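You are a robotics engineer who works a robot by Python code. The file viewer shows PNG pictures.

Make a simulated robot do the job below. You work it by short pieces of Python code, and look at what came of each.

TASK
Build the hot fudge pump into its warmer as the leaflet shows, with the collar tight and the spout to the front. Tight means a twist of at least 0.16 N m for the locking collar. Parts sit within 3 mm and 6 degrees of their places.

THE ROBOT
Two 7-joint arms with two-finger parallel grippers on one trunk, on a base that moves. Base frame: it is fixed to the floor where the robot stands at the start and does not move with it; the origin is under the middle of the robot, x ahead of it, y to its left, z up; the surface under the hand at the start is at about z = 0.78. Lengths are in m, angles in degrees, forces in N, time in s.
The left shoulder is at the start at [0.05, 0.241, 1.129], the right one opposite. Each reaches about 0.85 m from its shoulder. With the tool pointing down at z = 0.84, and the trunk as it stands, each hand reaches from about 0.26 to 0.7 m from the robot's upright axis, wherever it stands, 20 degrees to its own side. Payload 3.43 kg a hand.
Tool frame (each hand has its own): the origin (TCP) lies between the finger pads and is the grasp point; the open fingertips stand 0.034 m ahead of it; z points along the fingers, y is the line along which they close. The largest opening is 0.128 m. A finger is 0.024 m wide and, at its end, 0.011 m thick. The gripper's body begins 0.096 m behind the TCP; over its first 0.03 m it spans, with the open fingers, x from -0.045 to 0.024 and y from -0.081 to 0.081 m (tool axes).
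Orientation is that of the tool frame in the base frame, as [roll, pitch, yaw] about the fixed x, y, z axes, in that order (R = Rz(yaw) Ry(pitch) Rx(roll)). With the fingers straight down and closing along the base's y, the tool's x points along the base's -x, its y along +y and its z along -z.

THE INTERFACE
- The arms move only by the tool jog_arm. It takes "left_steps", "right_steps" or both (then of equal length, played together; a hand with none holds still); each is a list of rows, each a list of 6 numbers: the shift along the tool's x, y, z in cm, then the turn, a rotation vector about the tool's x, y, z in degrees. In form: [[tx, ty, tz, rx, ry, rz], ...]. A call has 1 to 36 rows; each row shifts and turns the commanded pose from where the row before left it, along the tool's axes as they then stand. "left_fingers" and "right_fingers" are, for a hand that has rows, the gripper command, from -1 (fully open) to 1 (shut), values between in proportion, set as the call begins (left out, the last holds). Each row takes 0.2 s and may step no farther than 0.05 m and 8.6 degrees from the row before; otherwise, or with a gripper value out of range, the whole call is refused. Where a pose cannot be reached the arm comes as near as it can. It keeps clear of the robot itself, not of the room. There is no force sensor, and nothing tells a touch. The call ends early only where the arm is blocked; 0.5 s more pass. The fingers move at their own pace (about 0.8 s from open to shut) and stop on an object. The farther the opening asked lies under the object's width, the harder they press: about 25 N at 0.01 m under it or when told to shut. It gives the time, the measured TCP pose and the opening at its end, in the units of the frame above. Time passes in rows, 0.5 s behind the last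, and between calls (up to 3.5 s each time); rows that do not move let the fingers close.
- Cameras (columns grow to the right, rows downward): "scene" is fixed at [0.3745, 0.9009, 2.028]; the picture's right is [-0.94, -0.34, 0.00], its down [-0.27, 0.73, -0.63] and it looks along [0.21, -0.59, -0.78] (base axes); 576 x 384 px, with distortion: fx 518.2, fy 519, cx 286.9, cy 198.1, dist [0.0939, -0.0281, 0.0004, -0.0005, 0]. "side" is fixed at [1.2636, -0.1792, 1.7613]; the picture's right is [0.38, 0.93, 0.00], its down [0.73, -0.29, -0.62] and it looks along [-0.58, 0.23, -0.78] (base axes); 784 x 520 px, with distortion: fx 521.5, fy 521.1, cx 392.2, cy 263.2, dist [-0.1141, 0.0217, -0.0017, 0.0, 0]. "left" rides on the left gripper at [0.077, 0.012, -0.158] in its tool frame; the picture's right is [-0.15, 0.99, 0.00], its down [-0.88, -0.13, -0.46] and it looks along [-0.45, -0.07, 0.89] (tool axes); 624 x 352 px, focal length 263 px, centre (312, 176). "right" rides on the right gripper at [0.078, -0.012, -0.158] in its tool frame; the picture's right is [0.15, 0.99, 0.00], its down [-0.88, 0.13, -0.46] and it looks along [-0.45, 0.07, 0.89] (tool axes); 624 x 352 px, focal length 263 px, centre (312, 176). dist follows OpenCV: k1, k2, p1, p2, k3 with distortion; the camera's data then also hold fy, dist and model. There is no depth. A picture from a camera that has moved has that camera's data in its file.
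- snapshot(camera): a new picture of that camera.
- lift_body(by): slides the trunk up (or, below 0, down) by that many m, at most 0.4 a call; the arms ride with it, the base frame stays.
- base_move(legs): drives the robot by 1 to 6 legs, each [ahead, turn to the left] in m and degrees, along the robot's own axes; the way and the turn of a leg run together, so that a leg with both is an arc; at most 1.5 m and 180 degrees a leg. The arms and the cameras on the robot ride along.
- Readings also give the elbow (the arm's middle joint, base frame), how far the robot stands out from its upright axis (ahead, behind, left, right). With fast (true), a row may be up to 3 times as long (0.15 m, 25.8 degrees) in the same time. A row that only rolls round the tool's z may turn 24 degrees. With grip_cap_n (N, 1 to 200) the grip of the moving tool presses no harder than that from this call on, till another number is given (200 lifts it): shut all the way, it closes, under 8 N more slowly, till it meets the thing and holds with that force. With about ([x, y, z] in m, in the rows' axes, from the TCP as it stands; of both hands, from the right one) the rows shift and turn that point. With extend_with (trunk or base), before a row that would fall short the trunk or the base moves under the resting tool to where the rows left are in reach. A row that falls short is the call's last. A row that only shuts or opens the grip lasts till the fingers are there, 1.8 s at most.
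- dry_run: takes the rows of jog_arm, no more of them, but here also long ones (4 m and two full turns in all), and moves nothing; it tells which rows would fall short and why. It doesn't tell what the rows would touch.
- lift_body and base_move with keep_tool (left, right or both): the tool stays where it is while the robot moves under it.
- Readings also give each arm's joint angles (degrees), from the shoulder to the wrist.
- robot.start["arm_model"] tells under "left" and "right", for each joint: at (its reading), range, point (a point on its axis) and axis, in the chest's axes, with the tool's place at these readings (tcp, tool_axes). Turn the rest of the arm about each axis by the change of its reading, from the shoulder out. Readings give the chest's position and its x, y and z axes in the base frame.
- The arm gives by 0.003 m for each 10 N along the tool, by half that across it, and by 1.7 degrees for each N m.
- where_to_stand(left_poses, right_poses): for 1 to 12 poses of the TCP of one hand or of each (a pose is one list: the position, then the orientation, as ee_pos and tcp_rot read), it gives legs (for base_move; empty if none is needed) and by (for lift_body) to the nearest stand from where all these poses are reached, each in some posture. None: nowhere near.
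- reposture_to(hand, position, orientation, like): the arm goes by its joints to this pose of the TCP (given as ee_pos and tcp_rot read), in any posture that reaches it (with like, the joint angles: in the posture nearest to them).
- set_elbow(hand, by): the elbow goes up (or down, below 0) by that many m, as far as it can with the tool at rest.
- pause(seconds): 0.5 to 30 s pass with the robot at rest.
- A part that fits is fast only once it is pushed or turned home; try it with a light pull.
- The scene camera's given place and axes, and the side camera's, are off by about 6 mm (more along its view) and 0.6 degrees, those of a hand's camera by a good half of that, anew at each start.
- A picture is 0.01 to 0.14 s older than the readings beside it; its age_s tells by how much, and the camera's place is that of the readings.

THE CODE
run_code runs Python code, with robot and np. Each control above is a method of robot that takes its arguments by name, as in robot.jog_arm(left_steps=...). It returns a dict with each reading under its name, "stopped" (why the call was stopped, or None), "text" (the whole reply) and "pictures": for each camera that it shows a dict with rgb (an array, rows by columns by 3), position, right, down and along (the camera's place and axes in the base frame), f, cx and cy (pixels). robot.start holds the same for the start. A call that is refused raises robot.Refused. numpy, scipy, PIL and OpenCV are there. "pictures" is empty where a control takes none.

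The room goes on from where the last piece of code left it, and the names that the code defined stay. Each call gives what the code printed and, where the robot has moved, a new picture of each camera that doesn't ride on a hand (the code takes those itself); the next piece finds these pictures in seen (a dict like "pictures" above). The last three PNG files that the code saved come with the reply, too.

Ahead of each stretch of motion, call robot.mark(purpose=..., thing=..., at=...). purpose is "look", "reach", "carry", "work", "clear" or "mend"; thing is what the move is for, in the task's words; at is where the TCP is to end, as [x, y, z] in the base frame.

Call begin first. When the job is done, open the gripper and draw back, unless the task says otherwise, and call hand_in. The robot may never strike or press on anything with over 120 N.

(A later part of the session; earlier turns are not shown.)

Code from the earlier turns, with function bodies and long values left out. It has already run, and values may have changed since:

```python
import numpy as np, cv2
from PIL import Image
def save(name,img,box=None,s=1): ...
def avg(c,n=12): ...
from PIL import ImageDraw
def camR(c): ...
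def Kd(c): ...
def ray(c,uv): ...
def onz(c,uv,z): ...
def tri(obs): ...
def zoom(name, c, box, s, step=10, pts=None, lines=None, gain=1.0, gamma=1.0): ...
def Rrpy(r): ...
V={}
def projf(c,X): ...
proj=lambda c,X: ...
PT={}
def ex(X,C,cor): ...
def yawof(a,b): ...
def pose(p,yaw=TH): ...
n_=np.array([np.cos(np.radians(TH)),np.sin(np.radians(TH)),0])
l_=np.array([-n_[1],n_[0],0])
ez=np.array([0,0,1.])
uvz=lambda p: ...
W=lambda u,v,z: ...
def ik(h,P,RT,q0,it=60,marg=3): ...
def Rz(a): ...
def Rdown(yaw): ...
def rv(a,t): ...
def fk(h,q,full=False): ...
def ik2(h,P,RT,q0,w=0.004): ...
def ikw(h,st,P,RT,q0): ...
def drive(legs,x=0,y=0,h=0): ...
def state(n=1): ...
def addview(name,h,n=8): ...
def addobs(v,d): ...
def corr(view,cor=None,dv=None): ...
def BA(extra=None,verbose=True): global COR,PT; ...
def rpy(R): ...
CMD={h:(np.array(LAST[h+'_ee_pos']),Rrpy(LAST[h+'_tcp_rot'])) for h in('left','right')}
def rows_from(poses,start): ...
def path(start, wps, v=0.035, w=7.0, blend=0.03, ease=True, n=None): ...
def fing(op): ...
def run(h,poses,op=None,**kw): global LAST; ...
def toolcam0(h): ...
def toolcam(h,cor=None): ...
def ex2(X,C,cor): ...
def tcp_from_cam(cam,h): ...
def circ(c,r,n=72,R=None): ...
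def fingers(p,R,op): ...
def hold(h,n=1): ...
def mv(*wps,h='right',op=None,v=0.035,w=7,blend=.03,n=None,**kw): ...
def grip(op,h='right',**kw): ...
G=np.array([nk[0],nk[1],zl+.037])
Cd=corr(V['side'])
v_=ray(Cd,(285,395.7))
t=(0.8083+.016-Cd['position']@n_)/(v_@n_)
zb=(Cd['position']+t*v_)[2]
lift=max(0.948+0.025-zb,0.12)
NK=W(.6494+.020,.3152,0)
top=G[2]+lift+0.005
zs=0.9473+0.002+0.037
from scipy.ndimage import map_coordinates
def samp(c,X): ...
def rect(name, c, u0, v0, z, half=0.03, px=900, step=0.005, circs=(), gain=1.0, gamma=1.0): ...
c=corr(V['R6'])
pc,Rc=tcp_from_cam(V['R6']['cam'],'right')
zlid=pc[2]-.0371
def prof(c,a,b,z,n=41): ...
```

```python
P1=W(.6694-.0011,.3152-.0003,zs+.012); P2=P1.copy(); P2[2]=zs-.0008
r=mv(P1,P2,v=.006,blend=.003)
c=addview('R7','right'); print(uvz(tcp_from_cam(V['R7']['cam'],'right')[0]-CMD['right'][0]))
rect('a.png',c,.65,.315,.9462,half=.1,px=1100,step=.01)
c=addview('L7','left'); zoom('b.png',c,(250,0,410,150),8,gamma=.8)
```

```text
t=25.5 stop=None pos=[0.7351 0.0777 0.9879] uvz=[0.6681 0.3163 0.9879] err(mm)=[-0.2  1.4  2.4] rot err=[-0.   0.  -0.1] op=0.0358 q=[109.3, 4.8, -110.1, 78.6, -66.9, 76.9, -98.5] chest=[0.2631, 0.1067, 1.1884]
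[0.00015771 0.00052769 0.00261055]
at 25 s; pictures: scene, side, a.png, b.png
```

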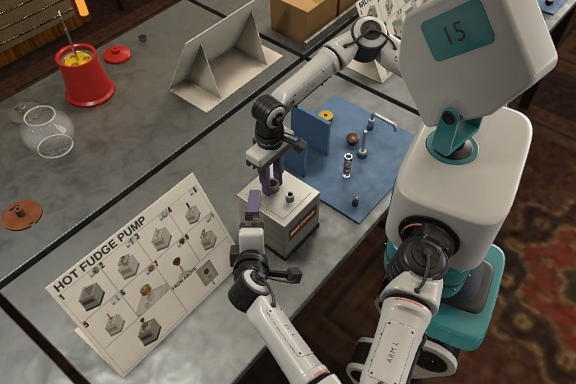

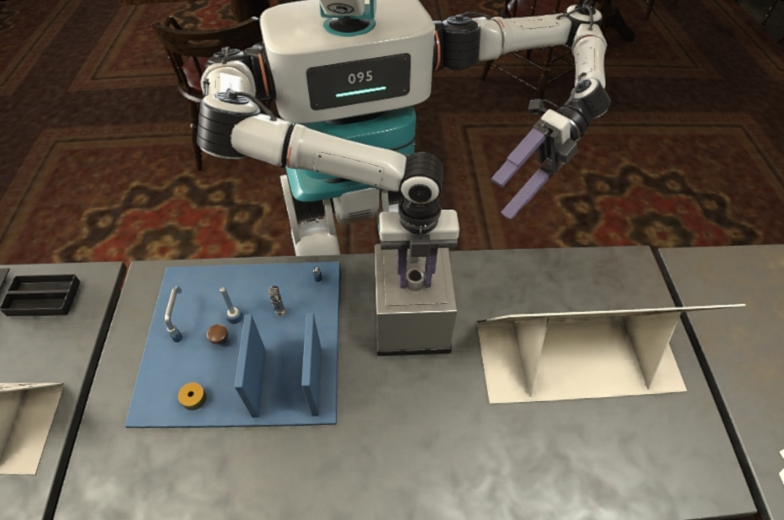

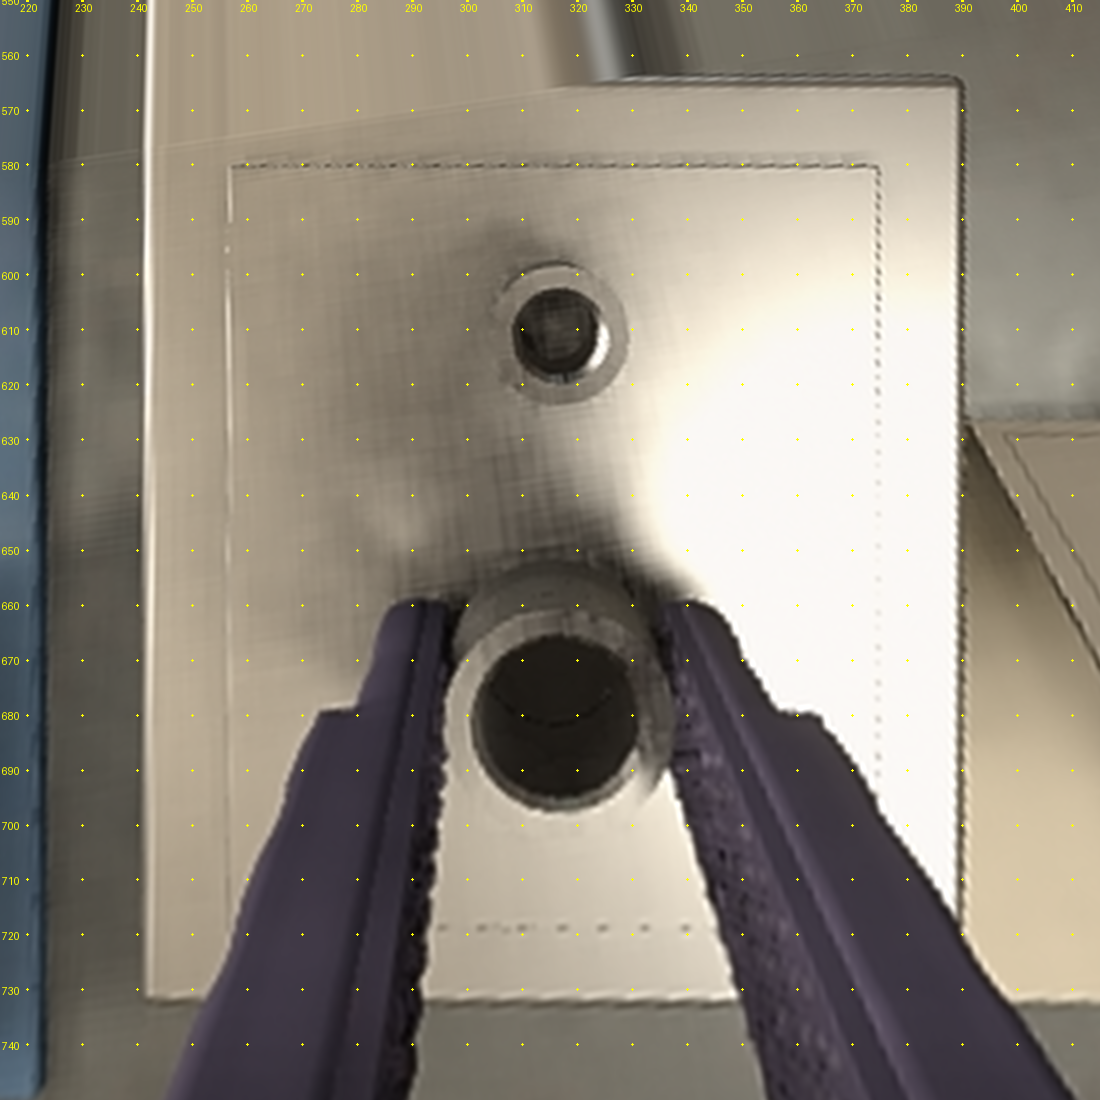

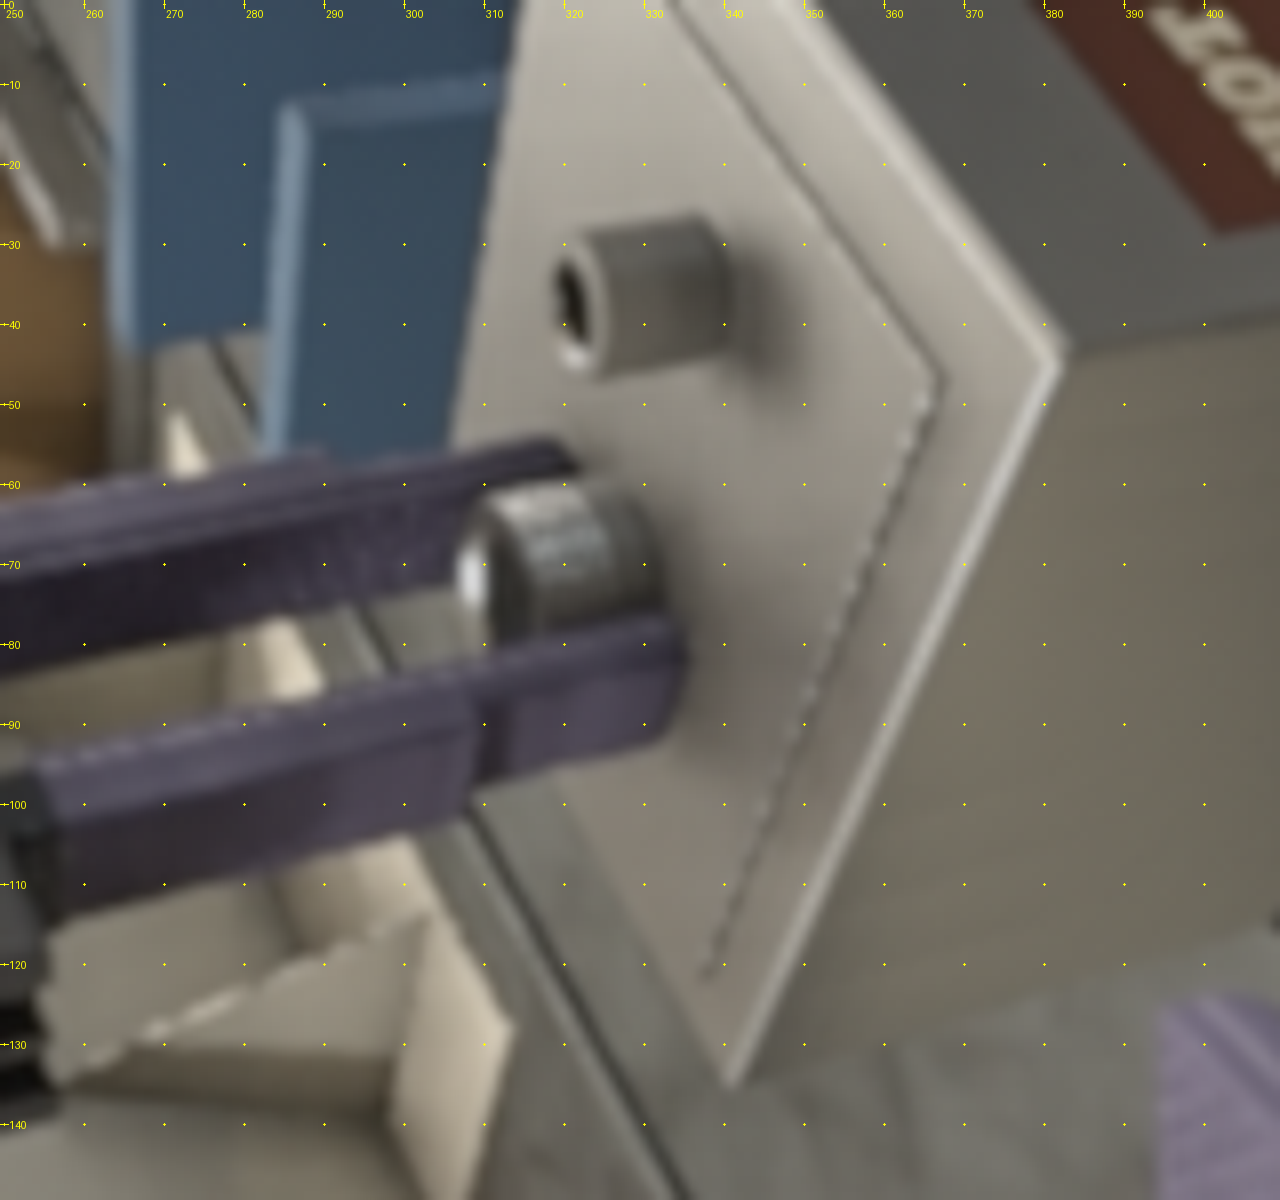

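```python
NKc=W(.6683,.3149,0.9745)   # neck top, in commanded coordinates
robot.mark(purpose='clear',thing='pump lid',at=[float(NKc[0]),float(NKc[1]),1.04])
r=grip(0.048)
b=PT['ball'].copy()
robot.mark(purpose='reach',thing='ball',at=[float(b[0]),float(b[1]),float(b[2]+.029)])
r=mv([NKc[0],NKc[1],1.045],W(.56,.14,1.03),[b[0],b[1],0.95],[b[0],b[1],.875],v=.035,blend=.035)
c=addview('R8','right'); print(uvz(tcp_from_cam(V['R8']['cam'],'right')[0]-CMD['right'][0]))
zoom('a.png',c,(260,100,360,190),12,lines=[proj(c,circ(b,.008))])
zoom('b.png',c,(0,0,624,352),2,step=0,pts=proj(c,list(PT.values())))
c=addview('L8','left'); zoom('c.png',c,(280,0,400,140),8,gamma=.8)
```

```text
t=26.2 stop=None pos=[0.7359 0.0772 0.986 ] uvz=[0.669  0.3161 0.986 ] err(mm)=[0.7 1.2 0.5] rot err=[ 0.03  0.09 -0.2 ] op=0.0479 q=[109.2, 4.8, -110.1, 78.7, -67.0, 76.8, -98.4] chest=[0.2632, 0.1066, 1.1882]
t=29.5 stop=None pos=[ 0.5316 -0.0744  0.8737] uvz=[0.5263 0.1055 0.8737] err(mm)=[-1.6 -0.5 -1.3] rot err=[ 0.06 -0.13 -0.1 ] op=0.0478 q=[108.1, 37.5, -127.6, 136.6, -99.3, 61.7, -69.6] chest=[0.2638, 0.1075, 1.1871]
[-0.00150091 -0.00093203 -0.0004441 ]
at 29 s; pictures: scene, side, a.png, b.png, c.png
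```

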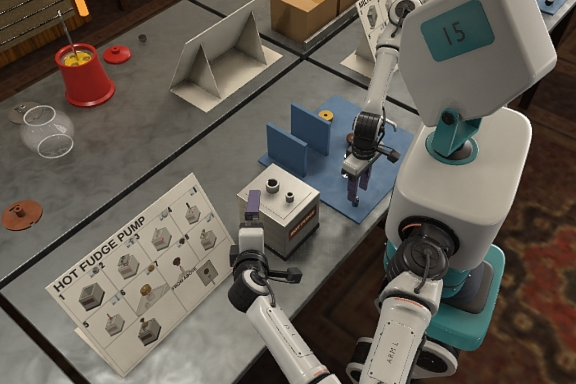

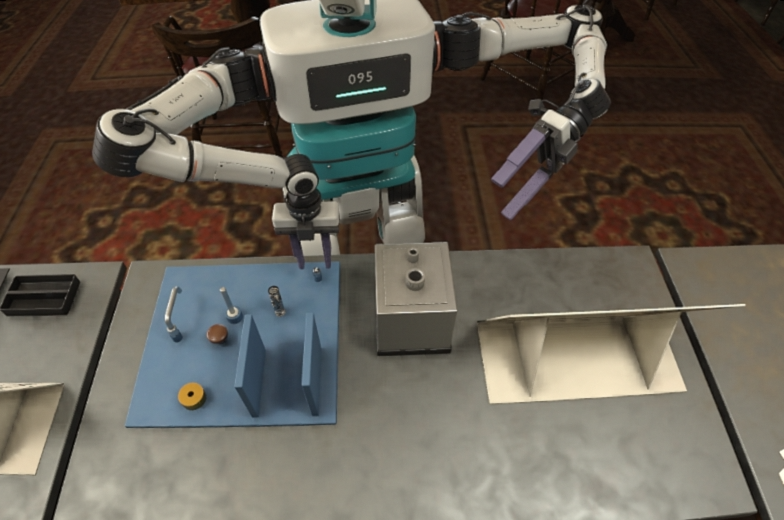

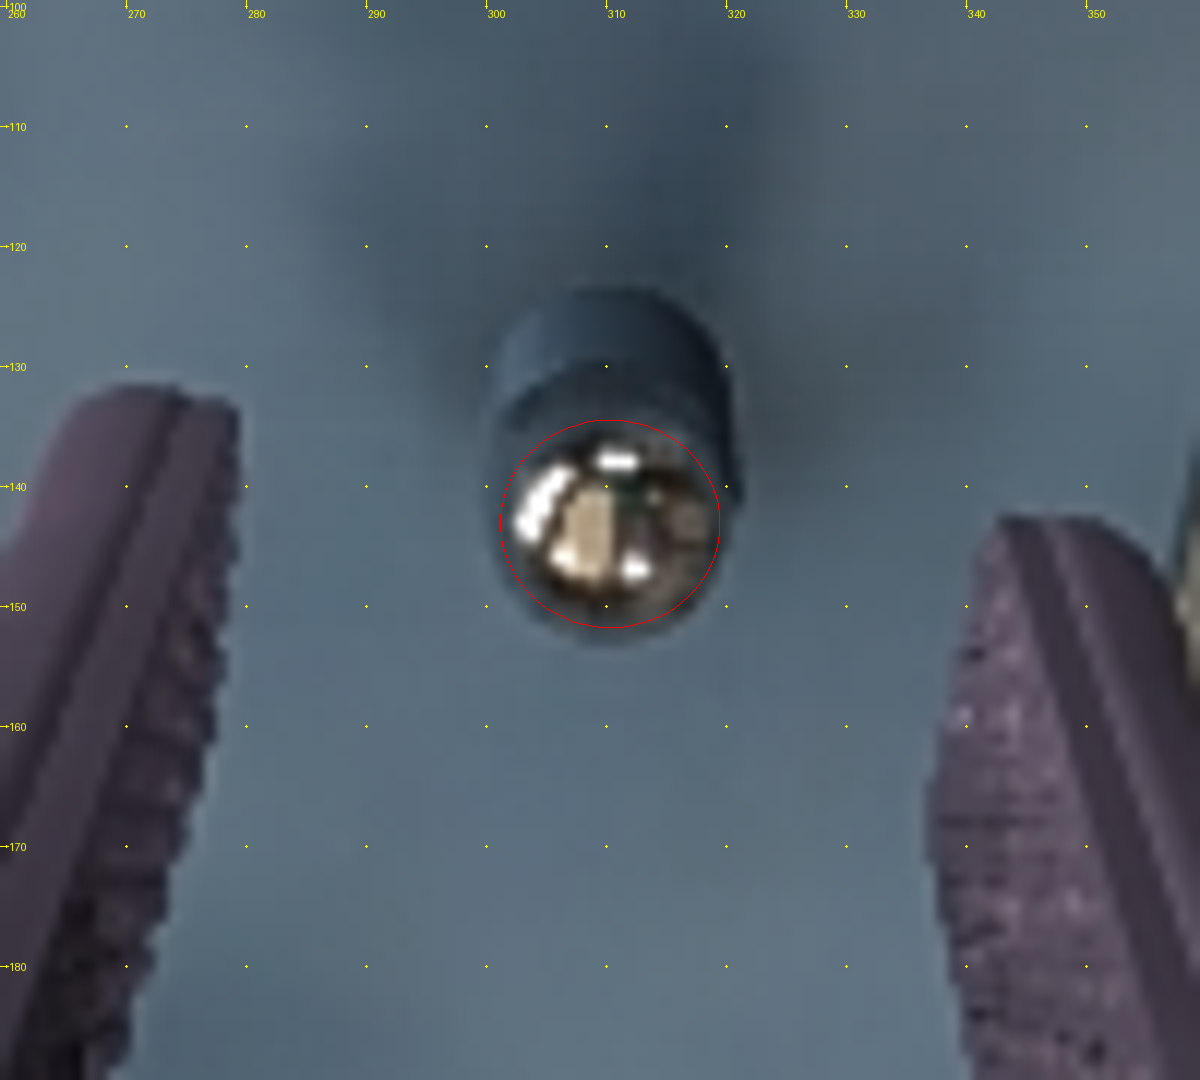

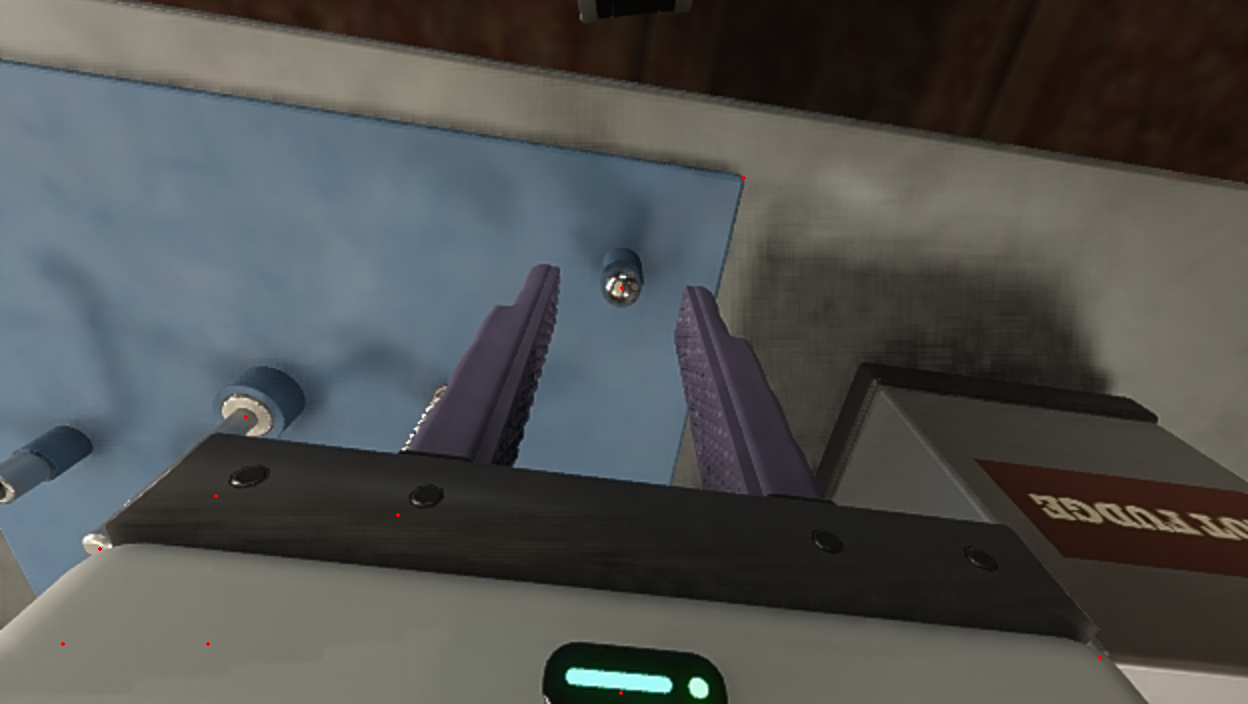

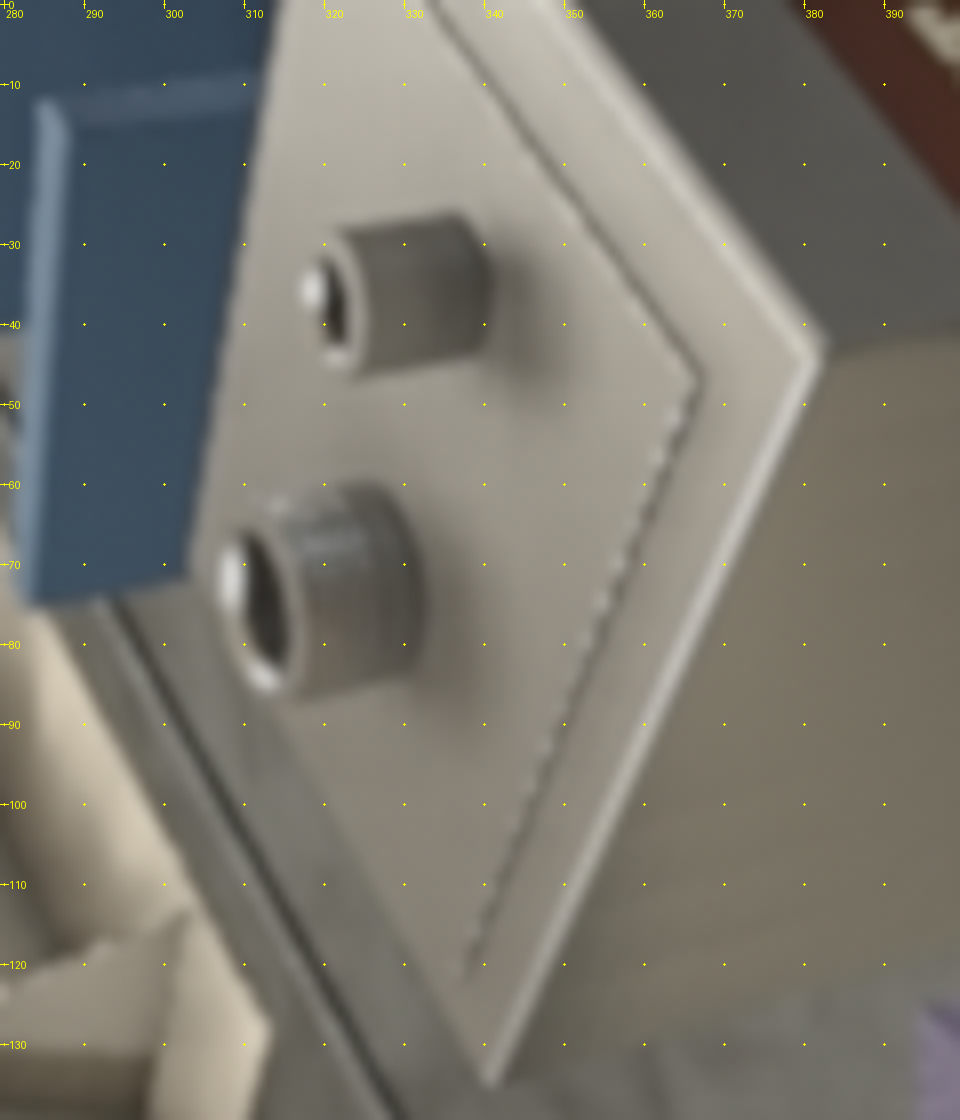

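```python
c=corr(V['R8'])
def sph(c,X,r):
    d=X-c['position']; d/=np.linalg.norm(d); a=np.cross(d,[1,0,0]); a/=np.linalg.norm(a); return circ(X,r,R=np.column_stack([a,np.cross(d,a),d]))
bb=onz(c,(310.3,143.2),b[2]); print(uvz(bb),uvz(b))
def stack(c,X): return [proj(c,sph(c,X,.009)),proj(c,circ([X[0],X[1],X[2]-.007],.01)),proj(c,circ([X[0],X[1],.786],.01))]
zoom('a.png',c,(285,115,335,160),20,lines=stack(c,bb),gamma=.7)
Cd=corr(V['side']); zoom('b.png',Cd,(300,258,335,288),25,lines=stack(Cd,b),gamma=.7)
Cs=corr(V['scene']); zoom('c.png',Cs,(340,186,372,214),25,lines=stack(Cs,b),gamma=.7)
```

```text
[0.5278196  0.10596142 0.81669217] [0.52789929 0.10599525 0.81669217]
at 29 s; pictures: a.png, b.png, c.png
```

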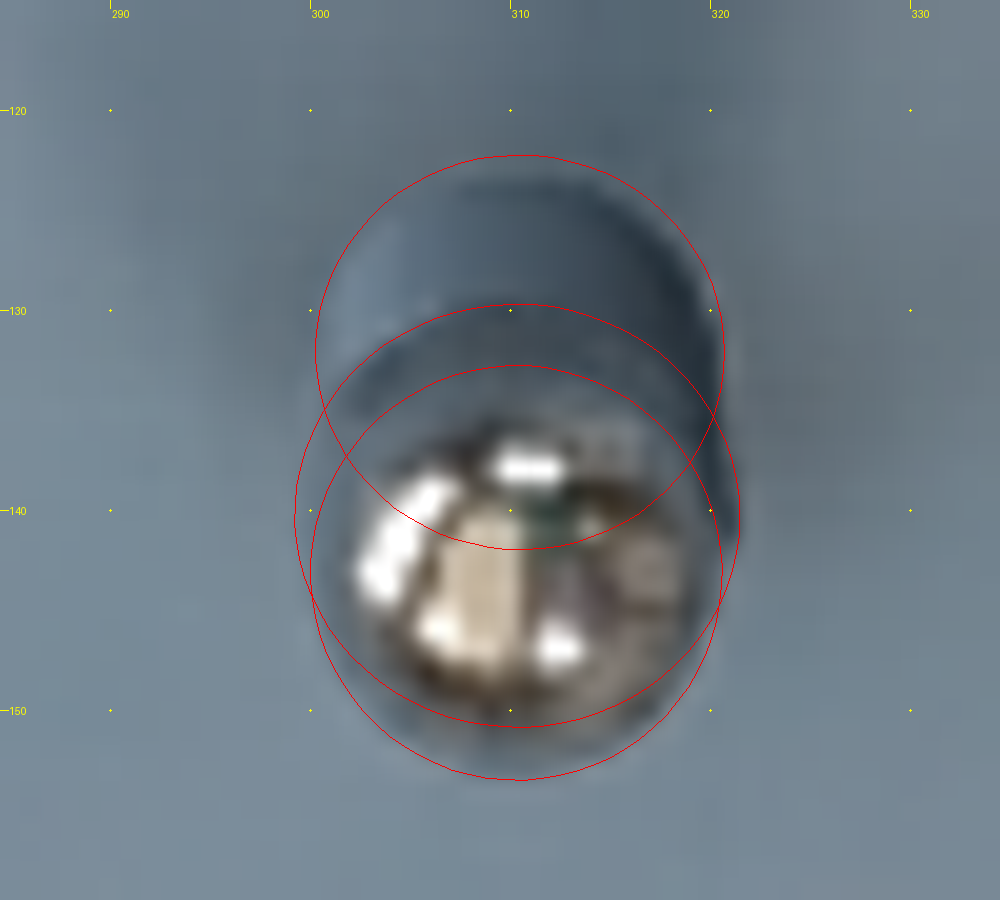

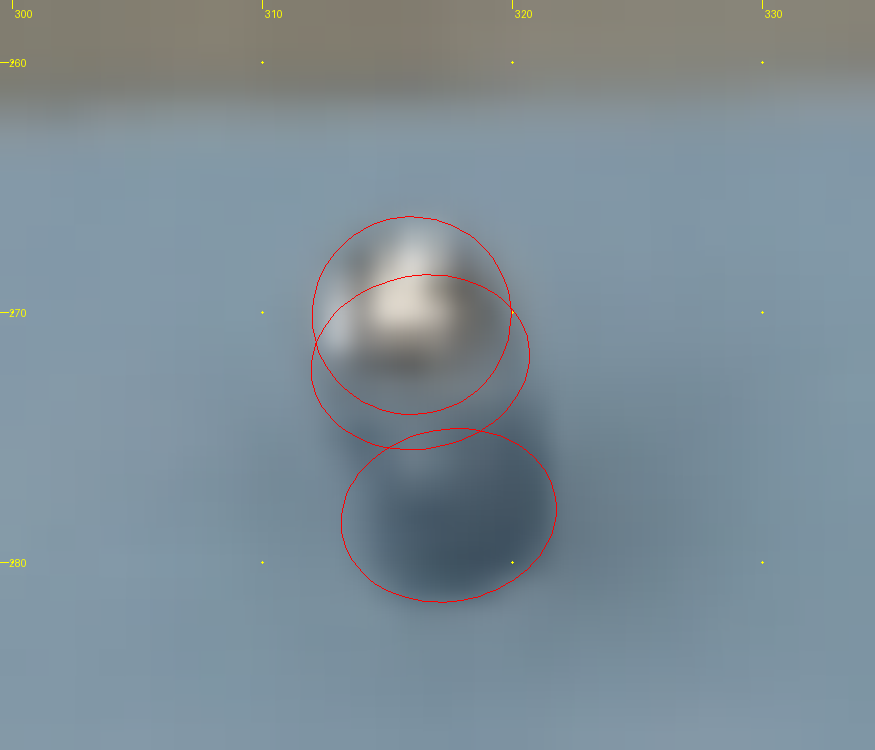

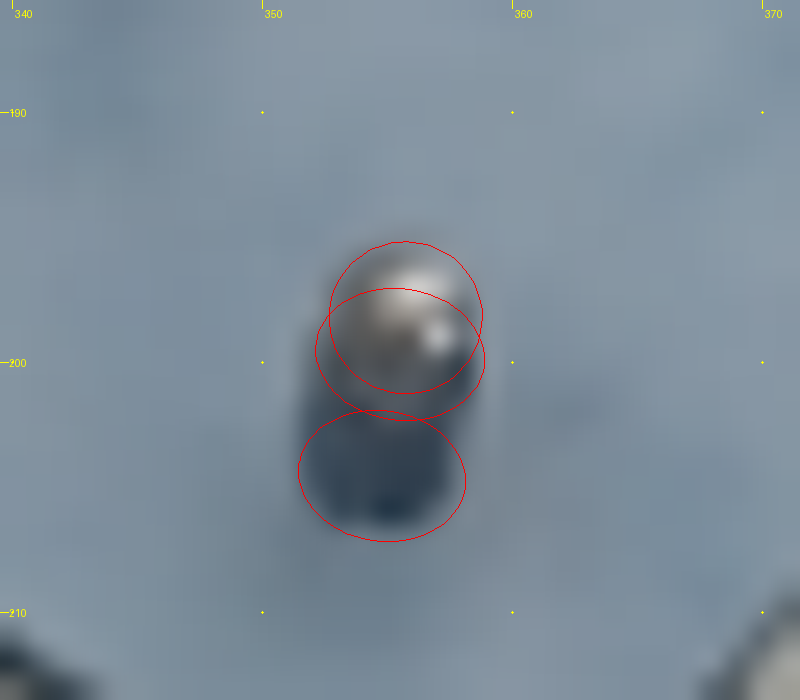

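```python
Gb=W(.5278+.0013,.106+.0007,.8455)
r=mv(Gb,v=.015,op=0.036)
r=grip(0.0)
c=addview('R9','right'); print(uvz(tcp_from_cam(V['R9']['cam'],'right')[0]-CMD['right'][0]))
tc=toolcam('right'); tc['rgb']=c['rgb']
zoom('a.png',tc,(270,115,350,185),14,gamma=.7,lines=[proj(tc,sph(tc,np.array([0,0,.029]),.009))]+[proj(tc,f) for f in fingers(np.zeros(3),np.eye(3),r['right_opening'])])
```

```text
t=30.5 stop=None pos=[ 0.5346 -0.0749  0.8448] uvz=[0.5293 0.106  0.8448] err(mm)=[ 0.2 -0.7 -0.7] rot err=[-0.06  0.13 -0.1 ] op=0.0355 q=[100.9, 37.3, -127.3, 133.9, -105.8, 62.2, -68.5] chest=[0.2638, 0.1076, 1.1883]
t=31.3 stop=None pos=[ 0.5346 -0.075   0.8448] uvz=[0.5293 0.1059 0.8448] err(mm)=[ 0.2 -0.8 -0.7] rot err=[-0.06  0.13 -0.1 ] op=0.0164 q=[100.9, 37.2, -127.3, 133.9, -105.8, 62.2, -68.5] chest=[0.2638, 0.1076, 1.1883]
[-0.00041324 -0.00064953 -0.00075803]
at 31 s; pictures: scene, side, a.png
```

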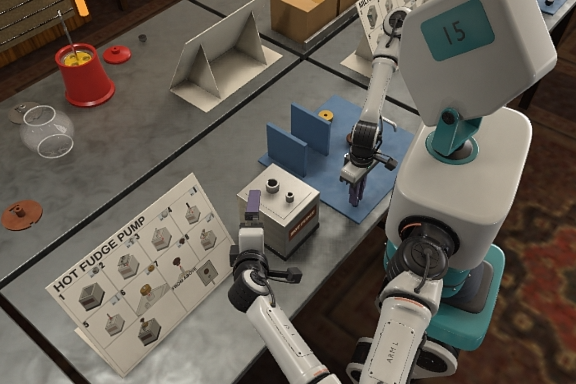

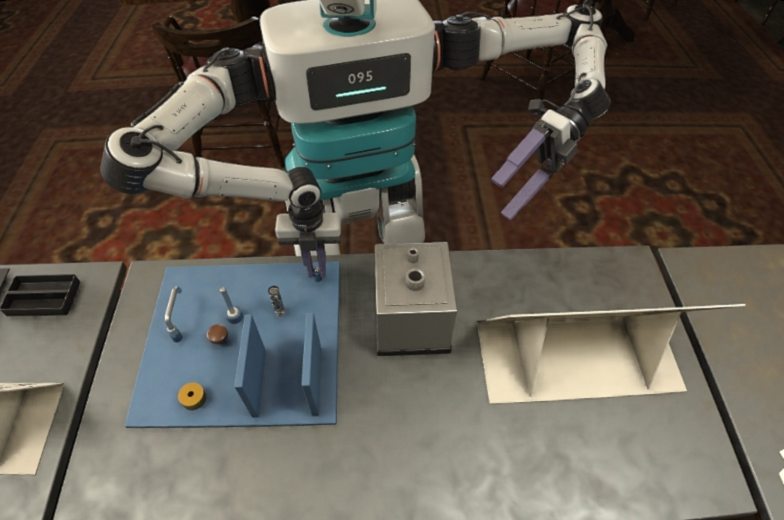

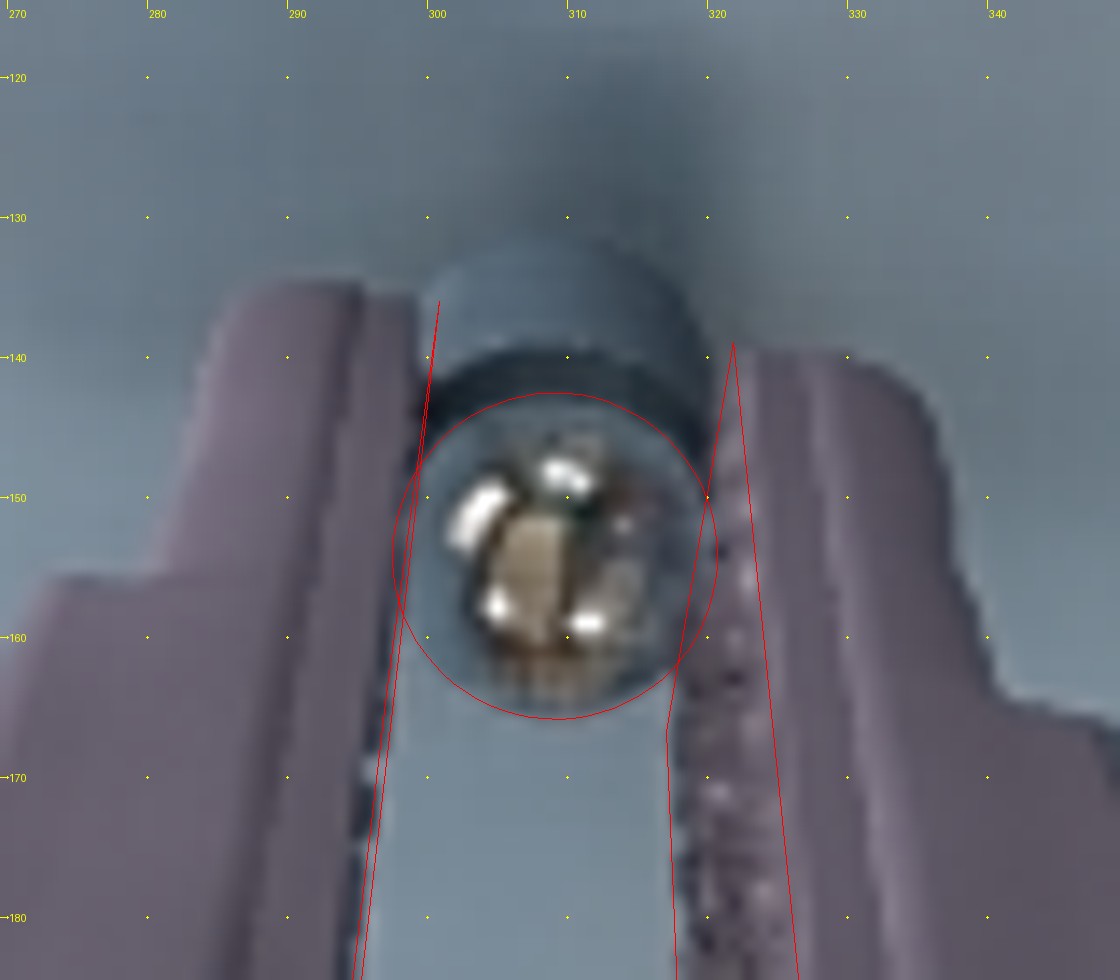

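```python
robot.mark(purpose='carry',thing='ball',at=[float(NKc[0]),float(NKc[1]),1.011])
r=mv([Gb[0],Gb[1],.96],W(.57,.16,1.045),[NKc[0],NKc[1],1.045],[NKc[0],NKc[1],1.011],v=.033,blend=.03)
def tview(name):
    c=addview(name,'right'); tc=toolcam('right'); tc['rgb']=c['rgb']; print('cam-cmd',np.round(uvz(tcp_from_cam(V[name]['cam'],'right')[0]-CMD['right'][0])*1000,1)); return c,tc
c,tc=tview('R10')
dz=CMD['right'][0][2]-.9745
zoom('a.png',tc,(270,50,350,185),8,gamma=.7,lines=[proj(tc,circ([0,0,dz],.018)),proj(tc,circ([.06,0,dz+.001],.0075))])
c=addview('L10','left'); zoom('b.png',c,(270,20,360,110),10,gamma=.8)
```

```text
t=34.6 stop=None pos=[0.736  0.0762 1.0111] uvz=[0.6695 0.3152 1.0111] err(mm)=[1.2 0.3 0.1] rot err=[-0.03 -0.09 -0.2 ] op=0.0164 q=[110.3, 5.6, -107.1, 78.5, -66.9, 80.2, -98.3] chest=[0.2638, 0.1076, 1.1884]
cam-cmd [0.5 0.7 0.5]
at 35 s; pictures: scene, side, a.png, b.png
```

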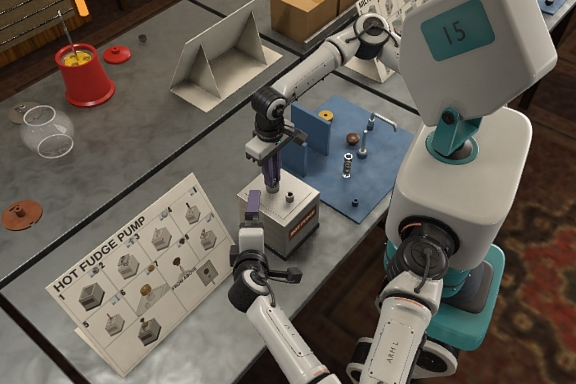

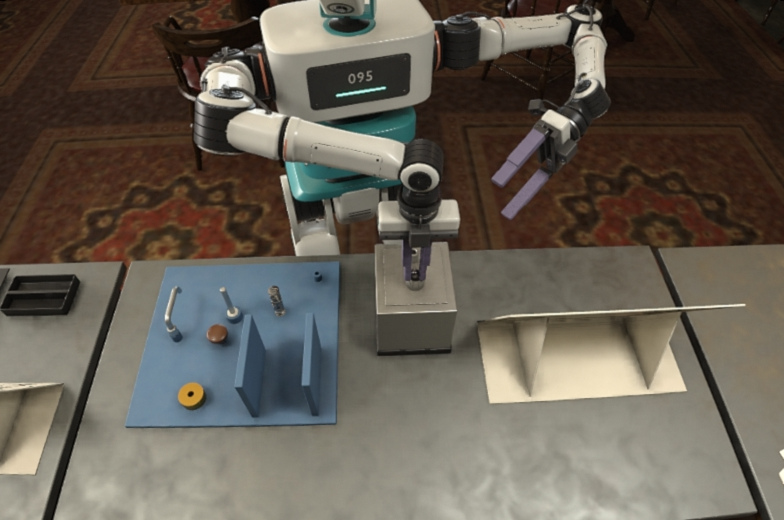

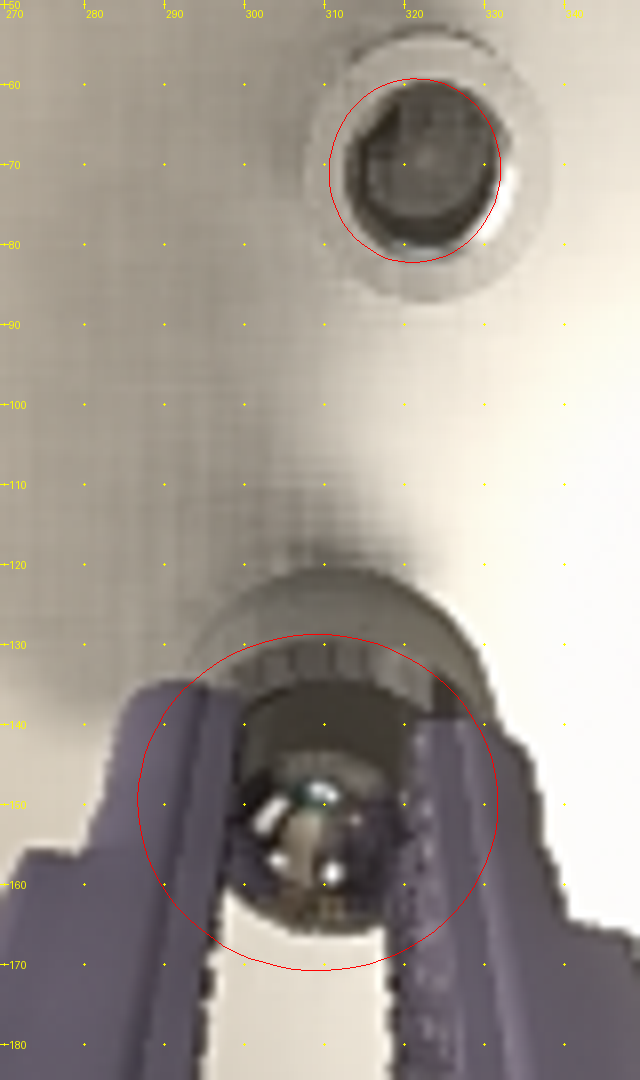

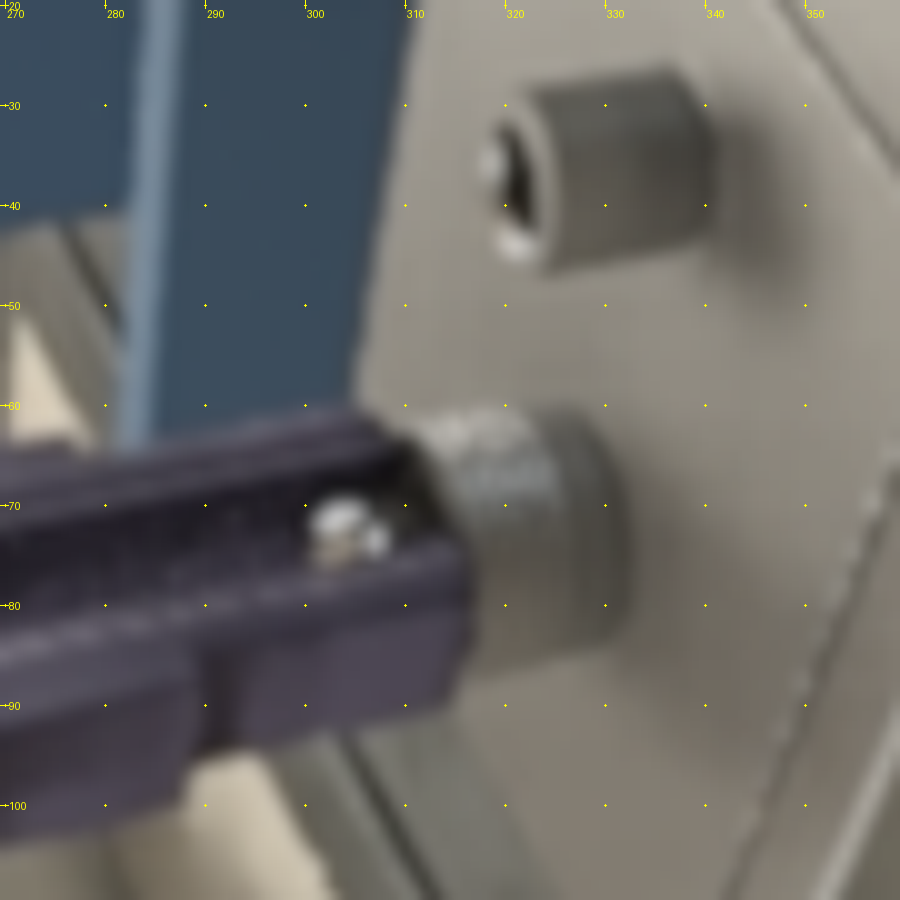

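```python
r=grip(0.042)
c,tc=tview('R11')
rect('a.png',c,.645,.316,.9745,half=.05,px=1000,step=.005,gamma=.7)
zoom('b.png',tc,(270,50,350,185),8,gamma=.7,lines=[proj(tc,circ([0,0,dz],.018)),proj(tc,circ([.06,0,dz+.001],.0075))])
print(uvz(tcp_from_cam(V['R11']['cam'],'right')[0]))
```

```text
t=35.4 stop=None pos=[0.7343 0.0761 1.0105] uvz=[0.6679 0.3145 1.0105] err(mm)=[-0.4 -0.4 -0.5] rot err=[-0.19  0.07 -0.2 ] op=0.0422 q=[110.3, 5.6, -107.2, 78.7, -66.9, 80.1, -98.3] chest=[0.2639, 0.1076, 1.1882]
cam-cmd [-0.  -1.6  0.5]
[0.66826895 0.31331684 1.01150255]
at 35 s; pictures: scene, side, a.png, b.png
```

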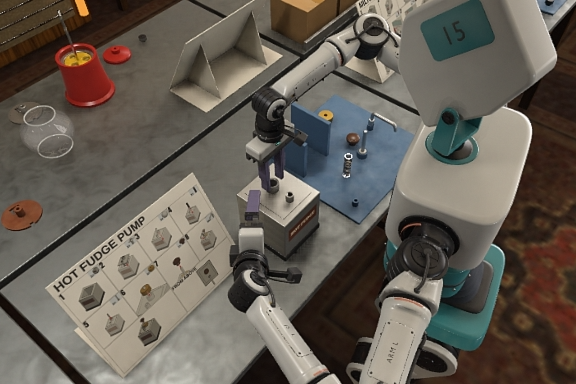

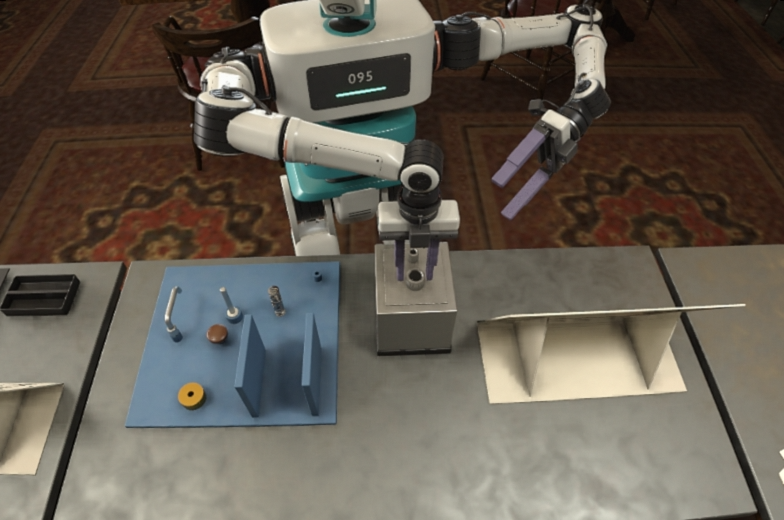

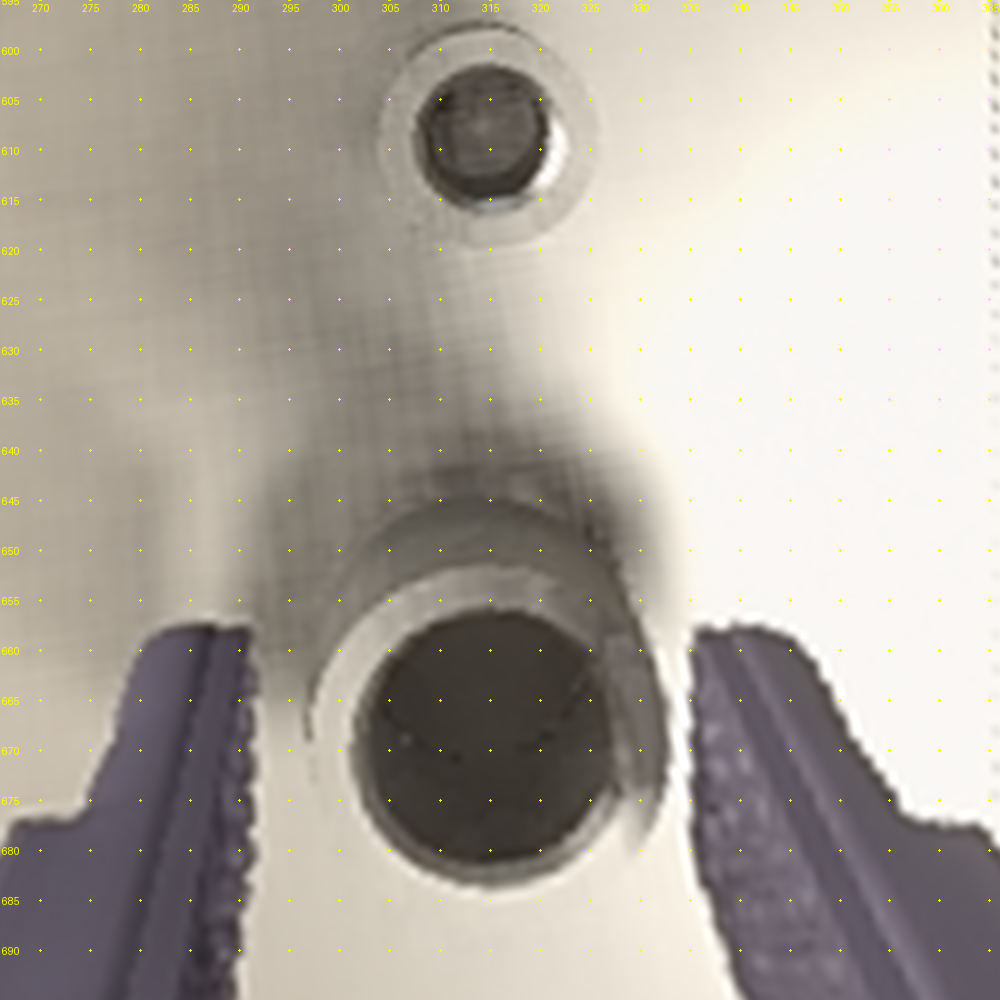

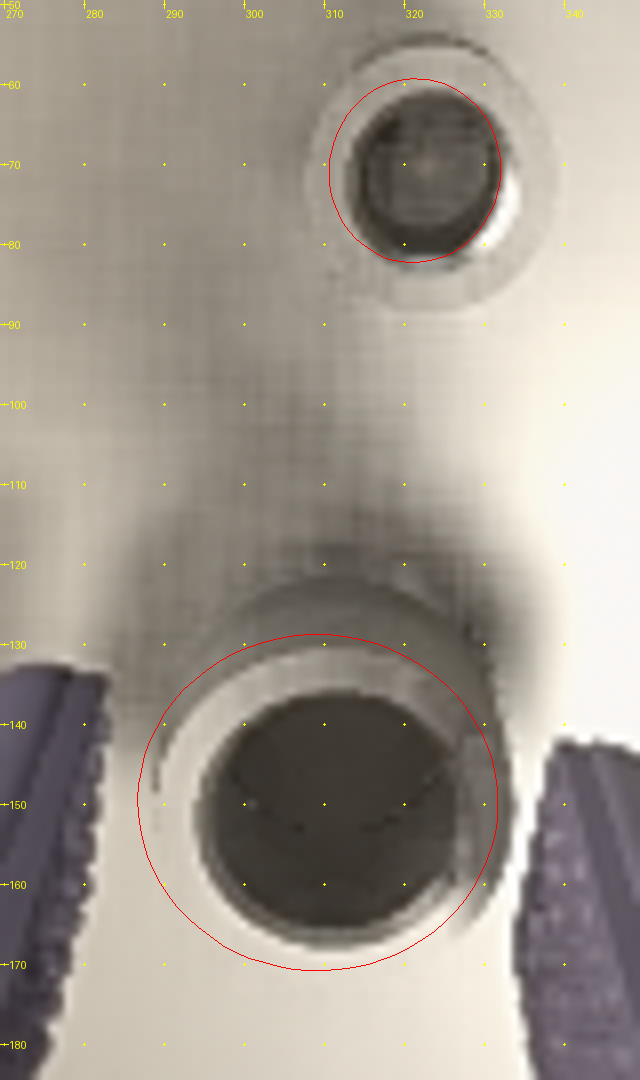

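```python
def mv(*wps,h='right',op=None,v=0.035,w=7,blend=.03,n=None,settle=0,**kw):
    wps=[(np.array(a,float),CMD[h][1]) if not isinstance(a,tuple) else a for a in wps]
    ps=path(CMD[h],wps,v=v,w=w,blend=blend,n=n); ps+= [ps[-1]]*settle
    return run(h,ps,op=op,**kw)
s=PT['springT'].copy()
robot.mark(purpose='reach',thing='spring',at=[float(s[0]),float(s[1]),float(s[2]+.016)])
r=mv([NKc[0],NKc[1],1.035],W(.625,.10,1.03),[s[0],s[1],.97],[s[0],s[1],.92],blend=.03,settle=1)
c,tc=tview('R12')
zoom('a.png',c,(270,95,350,180),13,gamma=.7,lines=[proj(c,circ(s,.0115)),proj(c,circ([s[0],s[1],.786],.0115))])
zoom('b.png',c,(0,0,624,352),2,step=0,pts=proj(c,list(PT.values())))
```

```text
t=38.5 stop=None pos=[ 0.5929 -0.1805  0.9174] uvz=[0.6192 0.0256 0.9174] err(mm)=[ 0.8 -0.7 -2.6] rot err=[ 0.  -0.  -0.2] op=0.0422 q=[111.8, 60.0, -122.4, 127.0, -89.3, 73.0, -102.4] chest=[0.2634, 0.1063, 1.1872]
cam-cmd [-1.3  0.2 -2.2]
at 39 s; pictures: scene, side, a.png, b.png
```

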